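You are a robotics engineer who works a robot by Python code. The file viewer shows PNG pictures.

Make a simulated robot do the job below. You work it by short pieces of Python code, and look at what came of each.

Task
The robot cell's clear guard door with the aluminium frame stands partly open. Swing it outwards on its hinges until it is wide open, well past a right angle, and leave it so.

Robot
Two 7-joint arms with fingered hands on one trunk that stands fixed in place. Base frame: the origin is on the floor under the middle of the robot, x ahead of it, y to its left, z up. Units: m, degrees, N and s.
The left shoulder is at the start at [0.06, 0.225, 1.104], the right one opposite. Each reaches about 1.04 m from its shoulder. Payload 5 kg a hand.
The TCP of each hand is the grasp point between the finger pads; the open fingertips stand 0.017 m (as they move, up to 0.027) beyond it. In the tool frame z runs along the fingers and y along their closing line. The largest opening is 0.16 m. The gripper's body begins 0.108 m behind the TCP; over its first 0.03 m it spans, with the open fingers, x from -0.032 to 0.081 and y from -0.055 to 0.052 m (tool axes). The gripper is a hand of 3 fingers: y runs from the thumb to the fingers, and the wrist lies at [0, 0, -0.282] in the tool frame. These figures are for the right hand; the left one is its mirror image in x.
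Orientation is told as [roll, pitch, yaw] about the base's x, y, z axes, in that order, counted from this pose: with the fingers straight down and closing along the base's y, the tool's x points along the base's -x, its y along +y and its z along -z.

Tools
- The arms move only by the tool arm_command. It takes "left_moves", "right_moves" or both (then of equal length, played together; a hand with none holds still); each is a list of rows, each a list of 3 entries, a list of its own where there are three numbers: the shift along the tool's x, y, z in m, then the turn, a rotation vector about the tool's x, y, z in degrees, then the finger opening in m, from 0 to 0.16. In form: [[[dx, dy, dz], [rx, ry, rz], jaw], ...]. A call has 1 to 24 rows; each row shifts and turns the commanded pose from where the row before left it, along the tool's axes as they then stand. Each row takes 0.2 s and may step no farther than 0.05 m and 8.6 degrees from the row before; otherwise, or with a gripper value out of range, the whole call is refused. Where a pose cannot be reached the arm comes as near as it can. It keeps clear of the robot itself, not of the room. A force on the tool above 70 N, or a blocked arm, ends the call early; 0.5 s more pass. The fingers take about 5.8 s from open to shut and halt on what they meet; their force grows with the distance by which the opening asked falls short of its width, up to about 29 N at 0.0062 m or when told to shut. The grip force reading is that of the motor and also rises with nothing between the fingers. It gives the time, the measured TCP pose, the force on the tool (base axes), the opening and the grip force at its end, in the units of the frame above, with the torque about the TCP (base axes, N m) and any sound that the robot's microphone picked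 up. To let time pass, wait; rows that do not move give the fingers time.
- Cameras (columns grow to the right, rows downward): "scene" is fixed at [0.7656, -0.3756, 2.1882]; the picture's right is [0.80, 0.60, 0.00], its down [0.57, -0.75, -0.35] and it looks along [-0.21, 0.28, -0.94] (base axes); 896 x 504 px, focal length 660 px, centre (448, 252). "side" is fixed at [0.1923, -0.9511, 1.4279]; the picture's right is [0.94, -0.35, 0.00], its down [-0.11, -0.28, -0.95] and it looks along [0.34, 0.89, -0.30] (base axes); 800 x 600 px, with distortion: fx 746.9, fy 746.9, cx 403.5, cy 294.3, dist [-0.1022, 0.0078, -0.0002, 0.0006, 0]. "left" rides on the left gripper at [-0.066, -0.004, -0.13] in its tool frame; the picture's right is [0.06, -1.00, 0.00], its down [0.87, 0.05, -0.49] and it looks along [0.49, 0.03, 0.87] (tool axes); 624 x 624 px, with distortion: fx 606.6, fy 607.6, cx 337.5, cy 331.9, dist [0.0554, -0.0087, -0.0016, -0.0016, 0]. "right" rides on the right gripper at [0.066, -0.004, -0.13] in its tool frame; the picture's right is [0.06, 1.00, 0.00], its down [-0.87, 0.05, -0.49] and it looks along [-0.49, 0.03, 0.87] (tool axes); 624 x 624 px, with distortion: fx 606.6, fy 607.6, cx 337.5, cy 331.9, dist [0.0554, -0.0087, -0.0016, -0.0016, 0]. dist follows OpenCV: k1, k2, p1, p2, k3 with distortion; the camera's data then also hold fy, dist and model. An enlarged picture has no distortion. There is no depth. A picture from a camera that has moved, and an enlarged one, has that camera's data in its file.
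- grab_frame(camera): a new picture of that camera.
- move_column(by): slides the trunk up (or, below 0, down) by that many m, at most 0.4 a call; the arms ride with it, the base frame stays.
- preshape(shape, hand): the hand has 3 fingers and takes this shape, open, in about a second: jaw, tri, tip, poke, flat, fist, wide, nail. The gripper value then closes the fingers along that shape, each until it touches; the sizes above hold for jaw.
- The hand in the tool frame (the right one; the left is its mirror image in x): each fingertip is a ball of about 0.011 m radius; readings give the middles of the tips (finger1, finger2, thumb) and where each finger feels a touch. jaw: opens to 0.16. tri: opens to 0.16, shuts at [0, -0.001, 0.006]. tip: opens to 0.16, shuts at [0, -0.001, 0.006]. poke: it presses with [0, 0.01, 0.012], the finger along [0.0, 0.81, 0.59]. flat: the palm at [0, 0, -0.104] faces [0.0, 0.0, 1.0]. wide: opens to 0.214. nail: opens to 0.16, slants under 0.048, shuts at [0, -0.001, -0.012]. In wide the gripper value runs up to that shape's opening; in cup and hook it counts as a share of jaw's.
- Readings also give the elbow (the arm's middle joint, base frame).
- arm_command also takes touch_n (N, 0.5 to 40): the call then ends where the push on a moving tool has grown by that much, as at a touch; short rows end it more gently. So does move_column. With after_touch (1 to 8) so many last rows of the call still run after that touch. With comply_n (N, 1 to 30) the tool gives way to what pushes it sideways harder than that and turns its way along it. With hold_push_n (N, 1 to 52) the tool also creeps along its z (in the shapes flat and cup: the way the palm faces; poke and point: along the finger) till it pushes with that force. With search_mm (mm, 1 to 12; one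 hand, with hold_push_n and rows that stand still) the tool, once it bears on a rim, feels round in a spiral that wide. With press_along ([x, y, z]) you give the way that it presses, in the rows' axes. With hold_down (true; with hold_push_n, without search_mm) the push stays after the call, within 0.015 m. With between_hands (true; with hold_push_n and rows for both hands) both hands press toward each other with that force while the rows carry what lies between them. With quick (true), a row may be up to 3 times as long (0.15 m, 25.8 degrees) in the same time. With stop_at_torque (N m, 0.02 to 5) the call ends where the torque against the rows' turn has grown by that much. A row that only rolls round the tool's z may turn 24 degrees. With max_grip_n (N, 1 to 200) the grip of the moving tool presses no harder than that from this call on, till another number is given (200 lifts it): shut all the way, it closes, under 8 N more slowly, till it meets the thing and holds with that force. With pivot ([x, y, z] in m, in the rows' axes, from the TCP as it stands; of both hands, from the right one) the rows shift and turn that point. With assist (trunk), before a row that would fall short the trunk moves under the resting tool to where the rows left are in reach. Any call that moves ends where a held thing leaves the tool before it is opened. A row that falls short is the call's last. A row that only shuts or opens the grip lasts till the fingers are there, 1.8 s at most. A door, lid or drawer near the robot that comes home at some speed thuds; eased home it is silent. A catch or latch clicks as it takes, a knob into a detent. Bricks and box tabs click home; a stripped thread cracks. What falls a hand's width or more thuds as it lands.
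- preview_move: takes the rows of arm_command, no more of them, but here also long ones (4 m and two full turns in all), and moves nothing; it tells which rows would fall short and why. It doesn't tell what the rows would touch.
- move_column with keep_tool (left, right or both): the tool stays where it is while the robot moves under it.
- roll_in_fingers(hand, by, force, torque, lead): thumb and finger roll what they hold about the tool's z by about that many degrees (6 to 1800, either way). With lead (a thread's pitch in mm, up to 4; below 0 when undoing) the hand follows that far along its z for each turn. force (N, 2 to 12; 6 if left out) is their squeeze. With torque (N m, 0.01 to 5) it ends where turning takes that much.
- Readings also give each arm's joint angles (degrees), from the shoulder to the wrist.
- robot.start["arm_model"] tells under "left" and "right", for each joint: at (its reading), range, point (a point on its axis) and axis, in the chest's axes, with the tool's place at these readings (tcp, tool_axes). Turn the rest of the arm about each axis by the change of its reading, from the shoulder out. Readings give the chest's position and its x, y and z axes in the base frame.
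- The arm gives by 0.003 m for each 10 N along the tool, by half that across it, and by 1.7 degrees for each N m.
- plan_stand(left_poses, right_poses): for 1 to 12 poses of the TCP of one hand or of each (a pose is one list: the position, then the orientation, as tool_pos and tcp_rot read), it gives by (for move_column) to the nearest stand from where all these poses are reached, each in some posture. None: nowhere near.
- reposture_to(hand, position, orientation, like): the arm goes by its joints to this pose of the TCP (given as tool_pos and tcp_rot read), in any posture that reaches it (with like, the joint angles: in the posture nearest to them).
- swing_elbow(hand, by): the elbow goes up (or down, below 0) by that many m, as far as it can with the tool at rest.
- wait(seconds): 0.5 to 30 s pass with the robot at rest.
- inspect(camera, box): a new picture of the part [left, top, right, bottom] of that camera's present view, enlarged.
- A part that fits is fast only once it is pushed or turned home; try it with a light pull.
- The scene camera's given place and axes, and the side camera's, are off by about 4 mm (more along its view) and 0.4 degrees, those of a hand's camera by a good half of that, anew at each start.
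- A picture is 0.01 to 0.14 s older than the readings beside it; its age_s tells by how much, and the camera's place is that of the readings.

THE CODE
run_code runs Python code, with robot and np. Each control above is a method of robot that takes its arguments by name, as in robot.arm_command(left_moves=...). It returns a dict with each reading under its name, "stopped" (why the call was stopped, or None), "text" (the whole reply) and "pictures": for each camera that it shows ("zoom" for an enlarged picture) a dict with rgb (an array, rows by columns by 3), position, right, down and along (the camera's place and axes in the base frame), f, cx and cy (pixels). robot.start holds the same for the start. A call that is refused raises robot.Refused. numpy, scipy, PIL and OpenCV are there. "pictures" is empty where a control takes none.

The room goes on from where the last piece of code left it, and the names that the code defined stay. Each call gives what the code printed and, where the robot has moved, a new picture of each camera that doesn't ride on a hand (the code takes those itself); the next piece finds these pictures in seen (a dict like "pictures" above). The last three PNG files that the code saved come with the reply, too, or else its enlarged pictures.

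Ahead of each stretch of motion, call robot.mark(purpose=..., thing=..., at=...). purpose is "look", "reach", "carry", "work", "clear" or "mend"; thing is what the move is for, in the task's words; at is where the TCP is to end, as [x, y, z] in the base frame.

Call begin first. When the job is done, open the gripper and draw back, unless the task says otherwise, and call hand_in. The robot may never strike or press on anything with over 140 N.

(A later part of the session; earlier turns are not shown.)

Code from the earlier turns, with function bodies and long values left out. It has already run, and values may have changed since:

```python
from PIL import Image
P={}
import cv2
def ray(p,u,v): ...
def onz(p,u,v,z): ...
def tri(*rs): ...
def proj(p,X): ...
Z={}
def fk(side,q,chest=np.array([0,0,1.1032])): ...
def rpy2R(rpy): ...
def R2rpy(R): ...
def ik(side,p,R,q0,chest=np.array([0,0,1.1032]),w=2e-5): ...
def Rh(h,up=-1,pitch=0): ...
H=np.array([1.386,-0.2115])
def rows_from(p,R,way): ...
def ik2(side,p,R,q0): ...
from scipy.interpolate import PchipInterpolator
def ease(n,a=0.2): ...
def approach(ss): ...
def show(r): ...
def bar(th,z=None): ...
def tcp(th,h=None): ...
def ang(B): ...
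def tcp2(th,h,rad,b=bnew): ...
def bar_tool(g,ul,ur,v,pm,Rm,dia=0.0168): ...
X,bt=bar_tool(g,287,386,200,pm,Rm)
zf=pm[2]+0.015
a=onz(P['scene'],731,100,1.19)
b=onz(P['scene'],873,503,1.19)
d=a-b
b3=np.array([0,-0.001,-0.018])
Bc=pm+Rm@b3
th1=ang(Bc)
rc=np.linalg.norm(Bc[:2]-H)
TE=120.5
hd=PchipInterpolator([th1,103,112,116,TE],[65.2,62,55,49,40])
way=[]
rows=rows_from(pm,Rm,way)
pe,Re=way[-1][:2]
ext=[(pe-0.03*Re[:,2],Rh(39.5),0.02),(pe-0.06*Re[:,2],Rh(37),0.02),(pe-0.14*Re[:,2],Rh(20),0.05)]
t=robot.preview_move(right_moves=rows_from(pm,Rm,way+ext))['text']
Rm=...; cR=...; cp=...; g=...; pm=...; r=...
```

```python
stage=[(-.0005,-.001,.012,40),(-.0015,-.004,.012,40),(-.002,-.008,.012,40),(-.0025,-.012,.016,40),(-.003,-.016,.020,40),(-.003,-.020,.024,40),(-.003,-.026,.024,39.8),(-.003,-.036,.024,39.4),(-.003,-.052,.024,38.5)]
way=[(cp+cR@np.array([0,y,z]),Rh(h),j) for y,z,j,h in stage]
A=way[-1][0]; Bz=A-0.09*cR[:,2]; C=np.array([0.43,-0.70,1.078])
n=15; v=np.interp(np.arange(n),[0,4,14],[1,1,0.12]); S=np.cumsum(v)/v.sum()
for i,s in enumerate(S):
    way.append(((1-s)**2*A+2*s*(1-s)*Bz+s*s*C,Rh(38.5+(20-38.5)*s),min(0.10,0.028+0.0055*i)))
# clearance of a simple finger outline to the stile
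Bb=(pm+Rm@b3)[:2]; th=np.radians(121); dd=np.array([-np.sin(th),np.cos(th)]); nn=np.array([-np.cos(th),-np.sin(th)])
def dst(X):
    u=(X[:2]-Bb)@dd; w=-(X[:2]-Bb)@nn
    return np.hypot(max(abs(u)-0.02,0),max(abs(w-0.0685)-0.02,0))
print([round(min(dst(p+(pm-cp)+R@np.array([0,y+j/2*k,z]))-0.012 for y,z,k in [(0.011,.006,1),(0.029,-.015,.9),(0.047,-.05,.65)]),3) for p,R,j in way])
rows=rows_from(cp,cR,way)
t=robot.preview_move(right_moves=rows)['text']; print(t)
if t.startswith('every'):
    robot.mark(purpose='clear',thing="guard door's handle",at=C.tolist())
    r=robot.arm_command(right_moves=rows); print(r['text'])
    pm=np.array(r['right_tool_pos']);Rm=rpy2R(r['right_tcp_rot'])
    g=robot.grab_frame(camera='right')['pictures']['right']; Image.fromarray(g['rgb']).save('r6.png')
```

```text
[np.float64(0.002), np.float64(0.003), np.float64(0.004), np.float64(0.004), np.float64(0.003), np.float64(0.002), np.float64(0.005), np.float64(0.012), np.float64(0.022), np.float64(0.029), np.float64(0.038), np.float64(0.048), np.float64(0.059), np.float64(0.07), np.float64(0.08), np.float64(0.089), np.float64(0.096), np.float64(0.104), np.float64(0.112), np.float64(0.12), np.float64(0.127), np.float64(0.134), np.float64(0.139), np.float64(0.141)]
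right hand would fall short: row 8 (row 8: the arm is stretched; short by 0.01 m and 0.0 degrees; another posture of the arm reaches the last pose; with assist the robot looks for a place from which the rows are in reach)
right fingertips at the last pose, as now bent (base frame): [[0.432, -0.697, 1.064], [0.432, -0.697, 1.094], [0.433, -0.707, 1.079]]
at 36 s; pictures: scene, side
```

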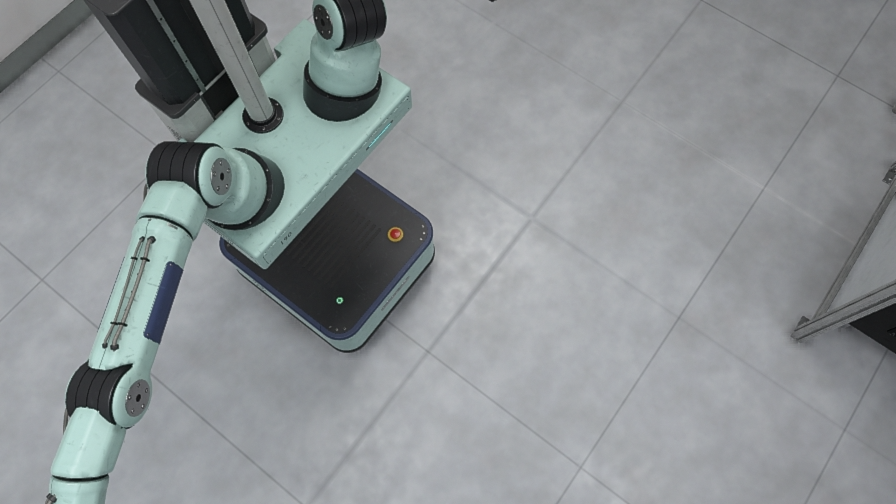

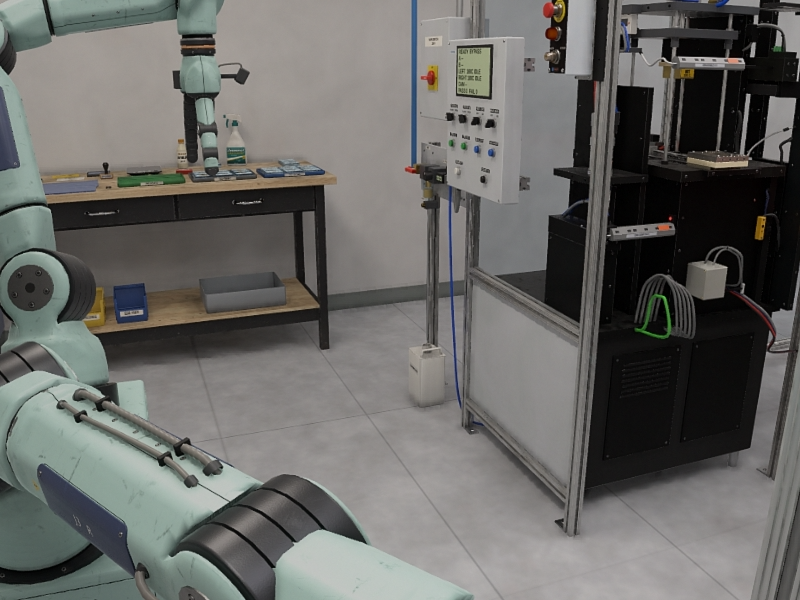

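```python
stage=[(-.0003,-.001,.012,39.9),(-.001,-.004,.012,39.6),(-.0015,-.008,.012,39.3),(-.002,-.012,.012,39),(-.002,-.016,.016,38.8),(-.002,-.020,.022,38.6),(-.002,-.026,.022,38.3),(-.002,-.036,.022,37.5),(-.002,-.052,.022,36)]
way=[(cp+cR@np.array([0,y,z]),Rh(h),j) for y,z,j,h in stage]
A=way[-1][0]; Bz=A-0.09*cR[:,2]
for i,s in enumerate(S):
    way.append(((1-s)**2*A+2*s*(1-s)*Bz+s*s*C,Rh(36+(20-36)*s),min(0.10,0.028+0.0055*i)))
Sh=np.array([0.06,-0.2248,1.1036])
print(np.linalg.norm(cp-0.2817*cR[:,2]-Sh),np.array([np.linalg.norm(p-0.2817*R[:,2]-Sh) for p,R,j in way]))
print(np.array([min(dst(p+(pm-cp)+R@np.array([0,y+j/2*k,z]))-0.012 for y,z,k in [(0.011,.006,1),(0.029,-.015,.9),(0.047,-.05,.65)]) for p,R,j in way]))
rows=rows_from(cp,cR,way)
t=robot.preview_move(right_moves=rows)['text']; print(t)
if t.startswith('every'):
    robot.mark(purpose='clear',thing="guard door's handle",at=C.tolist())
    r=robot.arm_command(right_moves=rows); print(r['text'])
    pm=np.array(r['right_tool_pos']);Rm=rpy2R(r['right_tcp_rot'])
    g=robot.grab_frame(camera='right')['pictures']['right']; Image.fromarray(g['rgb']).save('r6.png')
```

```text
0.7557609486407834 [0.7558 0.7556 0.7554 0.7553 0.7551 0.755  0.7549 0.7533 0.75   0.7457
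 0.7388 0.7291 0.7168 0.7018 0.6858 0.6693 0.6531 0.6376 0.6234 0.6107
 0.6    0.5914 0.5853 0.5817]
[0.0015 0.0025 0.0035 0.0045 0.0033 0.0013 0.0039 0.0108 0.0217 0.0283
 0.0372 0.0472 0.0579 0.0696 0.0799 0.0883 0.0957 0.1035 0.1117 0.1197
 0.1271 0.1336 0.1387 0.1412]
every row is in reach
right fingertips at the last pose, as now bent (base frame): [[0.432, -0.697, 1.064], [0.432, -0.697, 1.094], [0.433, -0.707, 1.079]]
time: 41.3
left_tool_pos: [0.3311, 0.4205, 1.2627]
left_tcp_rot: [0.0, 0.0, 0.0]
left_wrist_force: [0.7, 0.9, 0.1]
left_ft_torque: [0.02, 0.01, -0.03]
left_finger_gap: 0.1599
left_gripper_force: 0.1
left_shape: jaw
left_fingertips: [[-0.0146, 0.0908, 0.0059], [0.0151, 0.0907, 0.0056], [-0.0003, -0.0923, 0.0055]]
left_joint angles: [-15.2, -16.8, -15.1, 98.9, -65.3, 119.6, 46.9]
left_elbow: [-0.0134, 0.3883, 1.4677]
right_tool_pos: [0.429, -0.7006, 1.0789]
right_tcp_rot: [-132.3, -89.6, 151.8]
right_wrist_force: [-0.1, -0.8, 0.4]
right_ft_torque: [-0.02, 0.0, 0.02]
right_finger_gap: 0.0964
right_gripper_force: 0.1
right_shape: jaw
right_fingertips: [[0.0153, 0.0586, 0.0073], [-0.0154, 0.0584, 0.0076], [0.0001, -0.06, 0.005]]
right_joint angles: [69.0, 30.9, -14.4, 92.4, -52.3, -122.7, -10.8]
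right_elbow: [0.1347, -0.5482, 1.3369]
right joints allow a turn about the tool's z of: [190.0, -190.0]
trunk travel left (down, up): [-0.492, 0.098]
chest position: [-0.0007, -0.0, 1.1046]
chest axes: [[1.0, 0.0, 0.0], [0.0, 1.0, 0.0], [0.0, 0.0, 1.0]]
at 41 s; pictures: scene, side, r6.png
```

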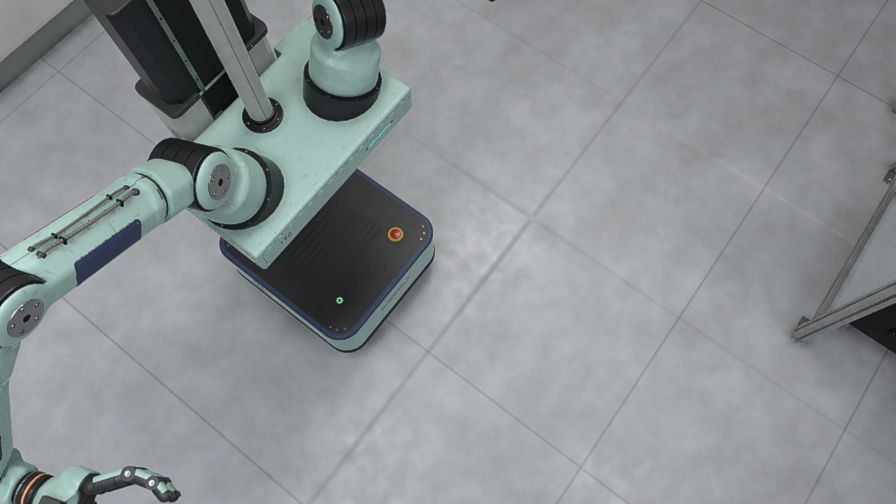

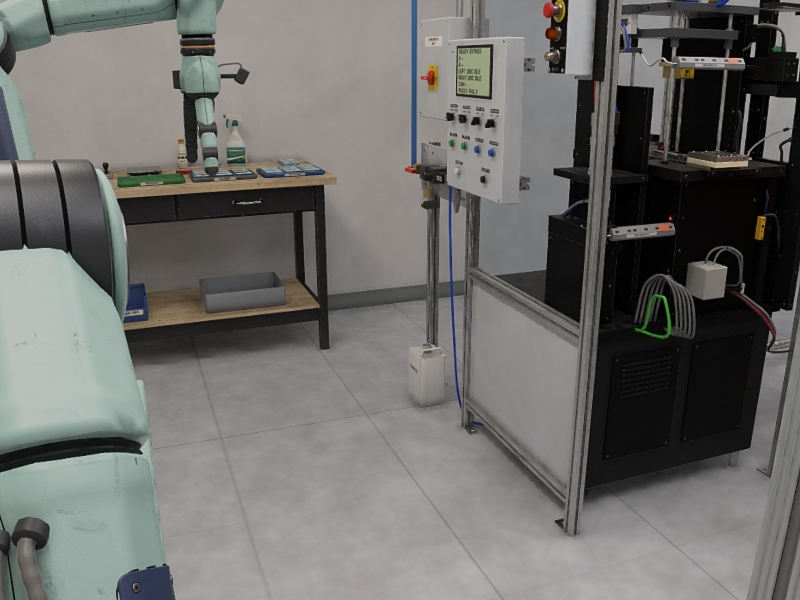

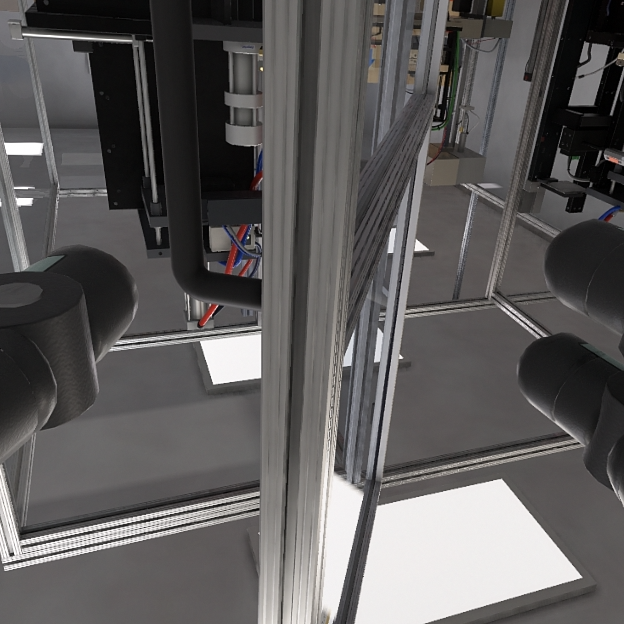

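```python
o,d=ray(g,186,200)
for s in np.linspace(0.2,0.5,3001):
    X=o+s*d
    if np.linalg.norm(X[:2]-H)<0.907: break
print(X,'door angle',ang(X))
w=robot.wait(seconds=2)
g2=robot.grab_frame(camera='right')['pictures']['right']; Image.fromarray(g2['rgb']).save('r7.png')
a=cv2.cvtColor(g['rgb'],cv2.COLOR_RGB2GRAY)[50:600,240:350].astype(np.float32);b=cv2.cvtColor(g2['rgb'],cv2.COLOR_RGB2GRAY)[50:600,240:350].astype(np.float32)
print(cv2.phaseCorrelate(a,b),w['right_wrist_force'],w['right_tool_pos'],proj(g,X),proj(g2,X))
```

```text
[ 0.6294 -0.7117  1.1166] door angle 120.25093956290837
((-0.1906788909546293, 0.13475223068331843), 1.000921735940156) [0.1, 0.1, -0.2] [0.4291, -0.7007, 1.0788] [[186.0178 199.9729]] [[185.8595 200.2855]]
at 43 s; pictures: scene, side, r7.png
```

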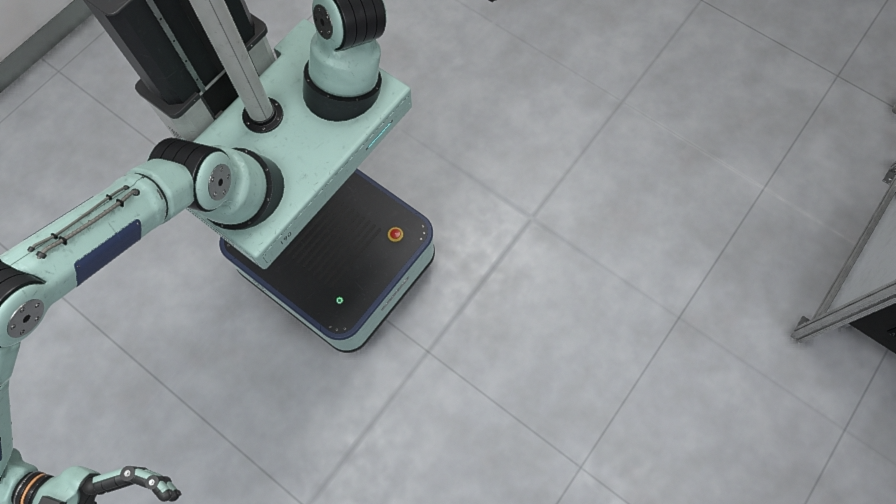

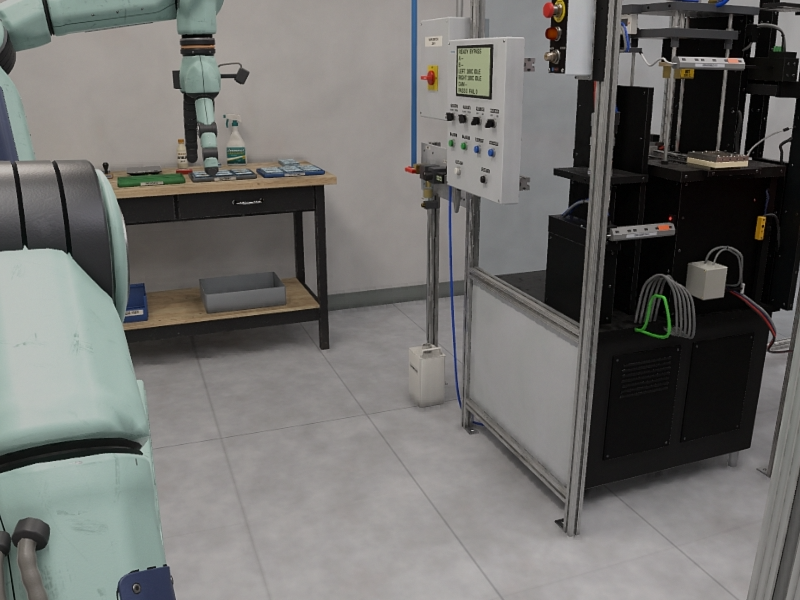

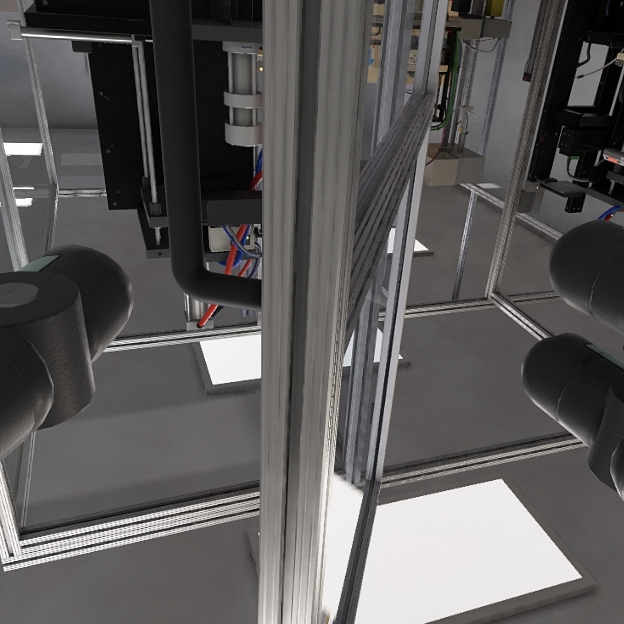

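Request:
hand_in()

```text
Handed in.
```

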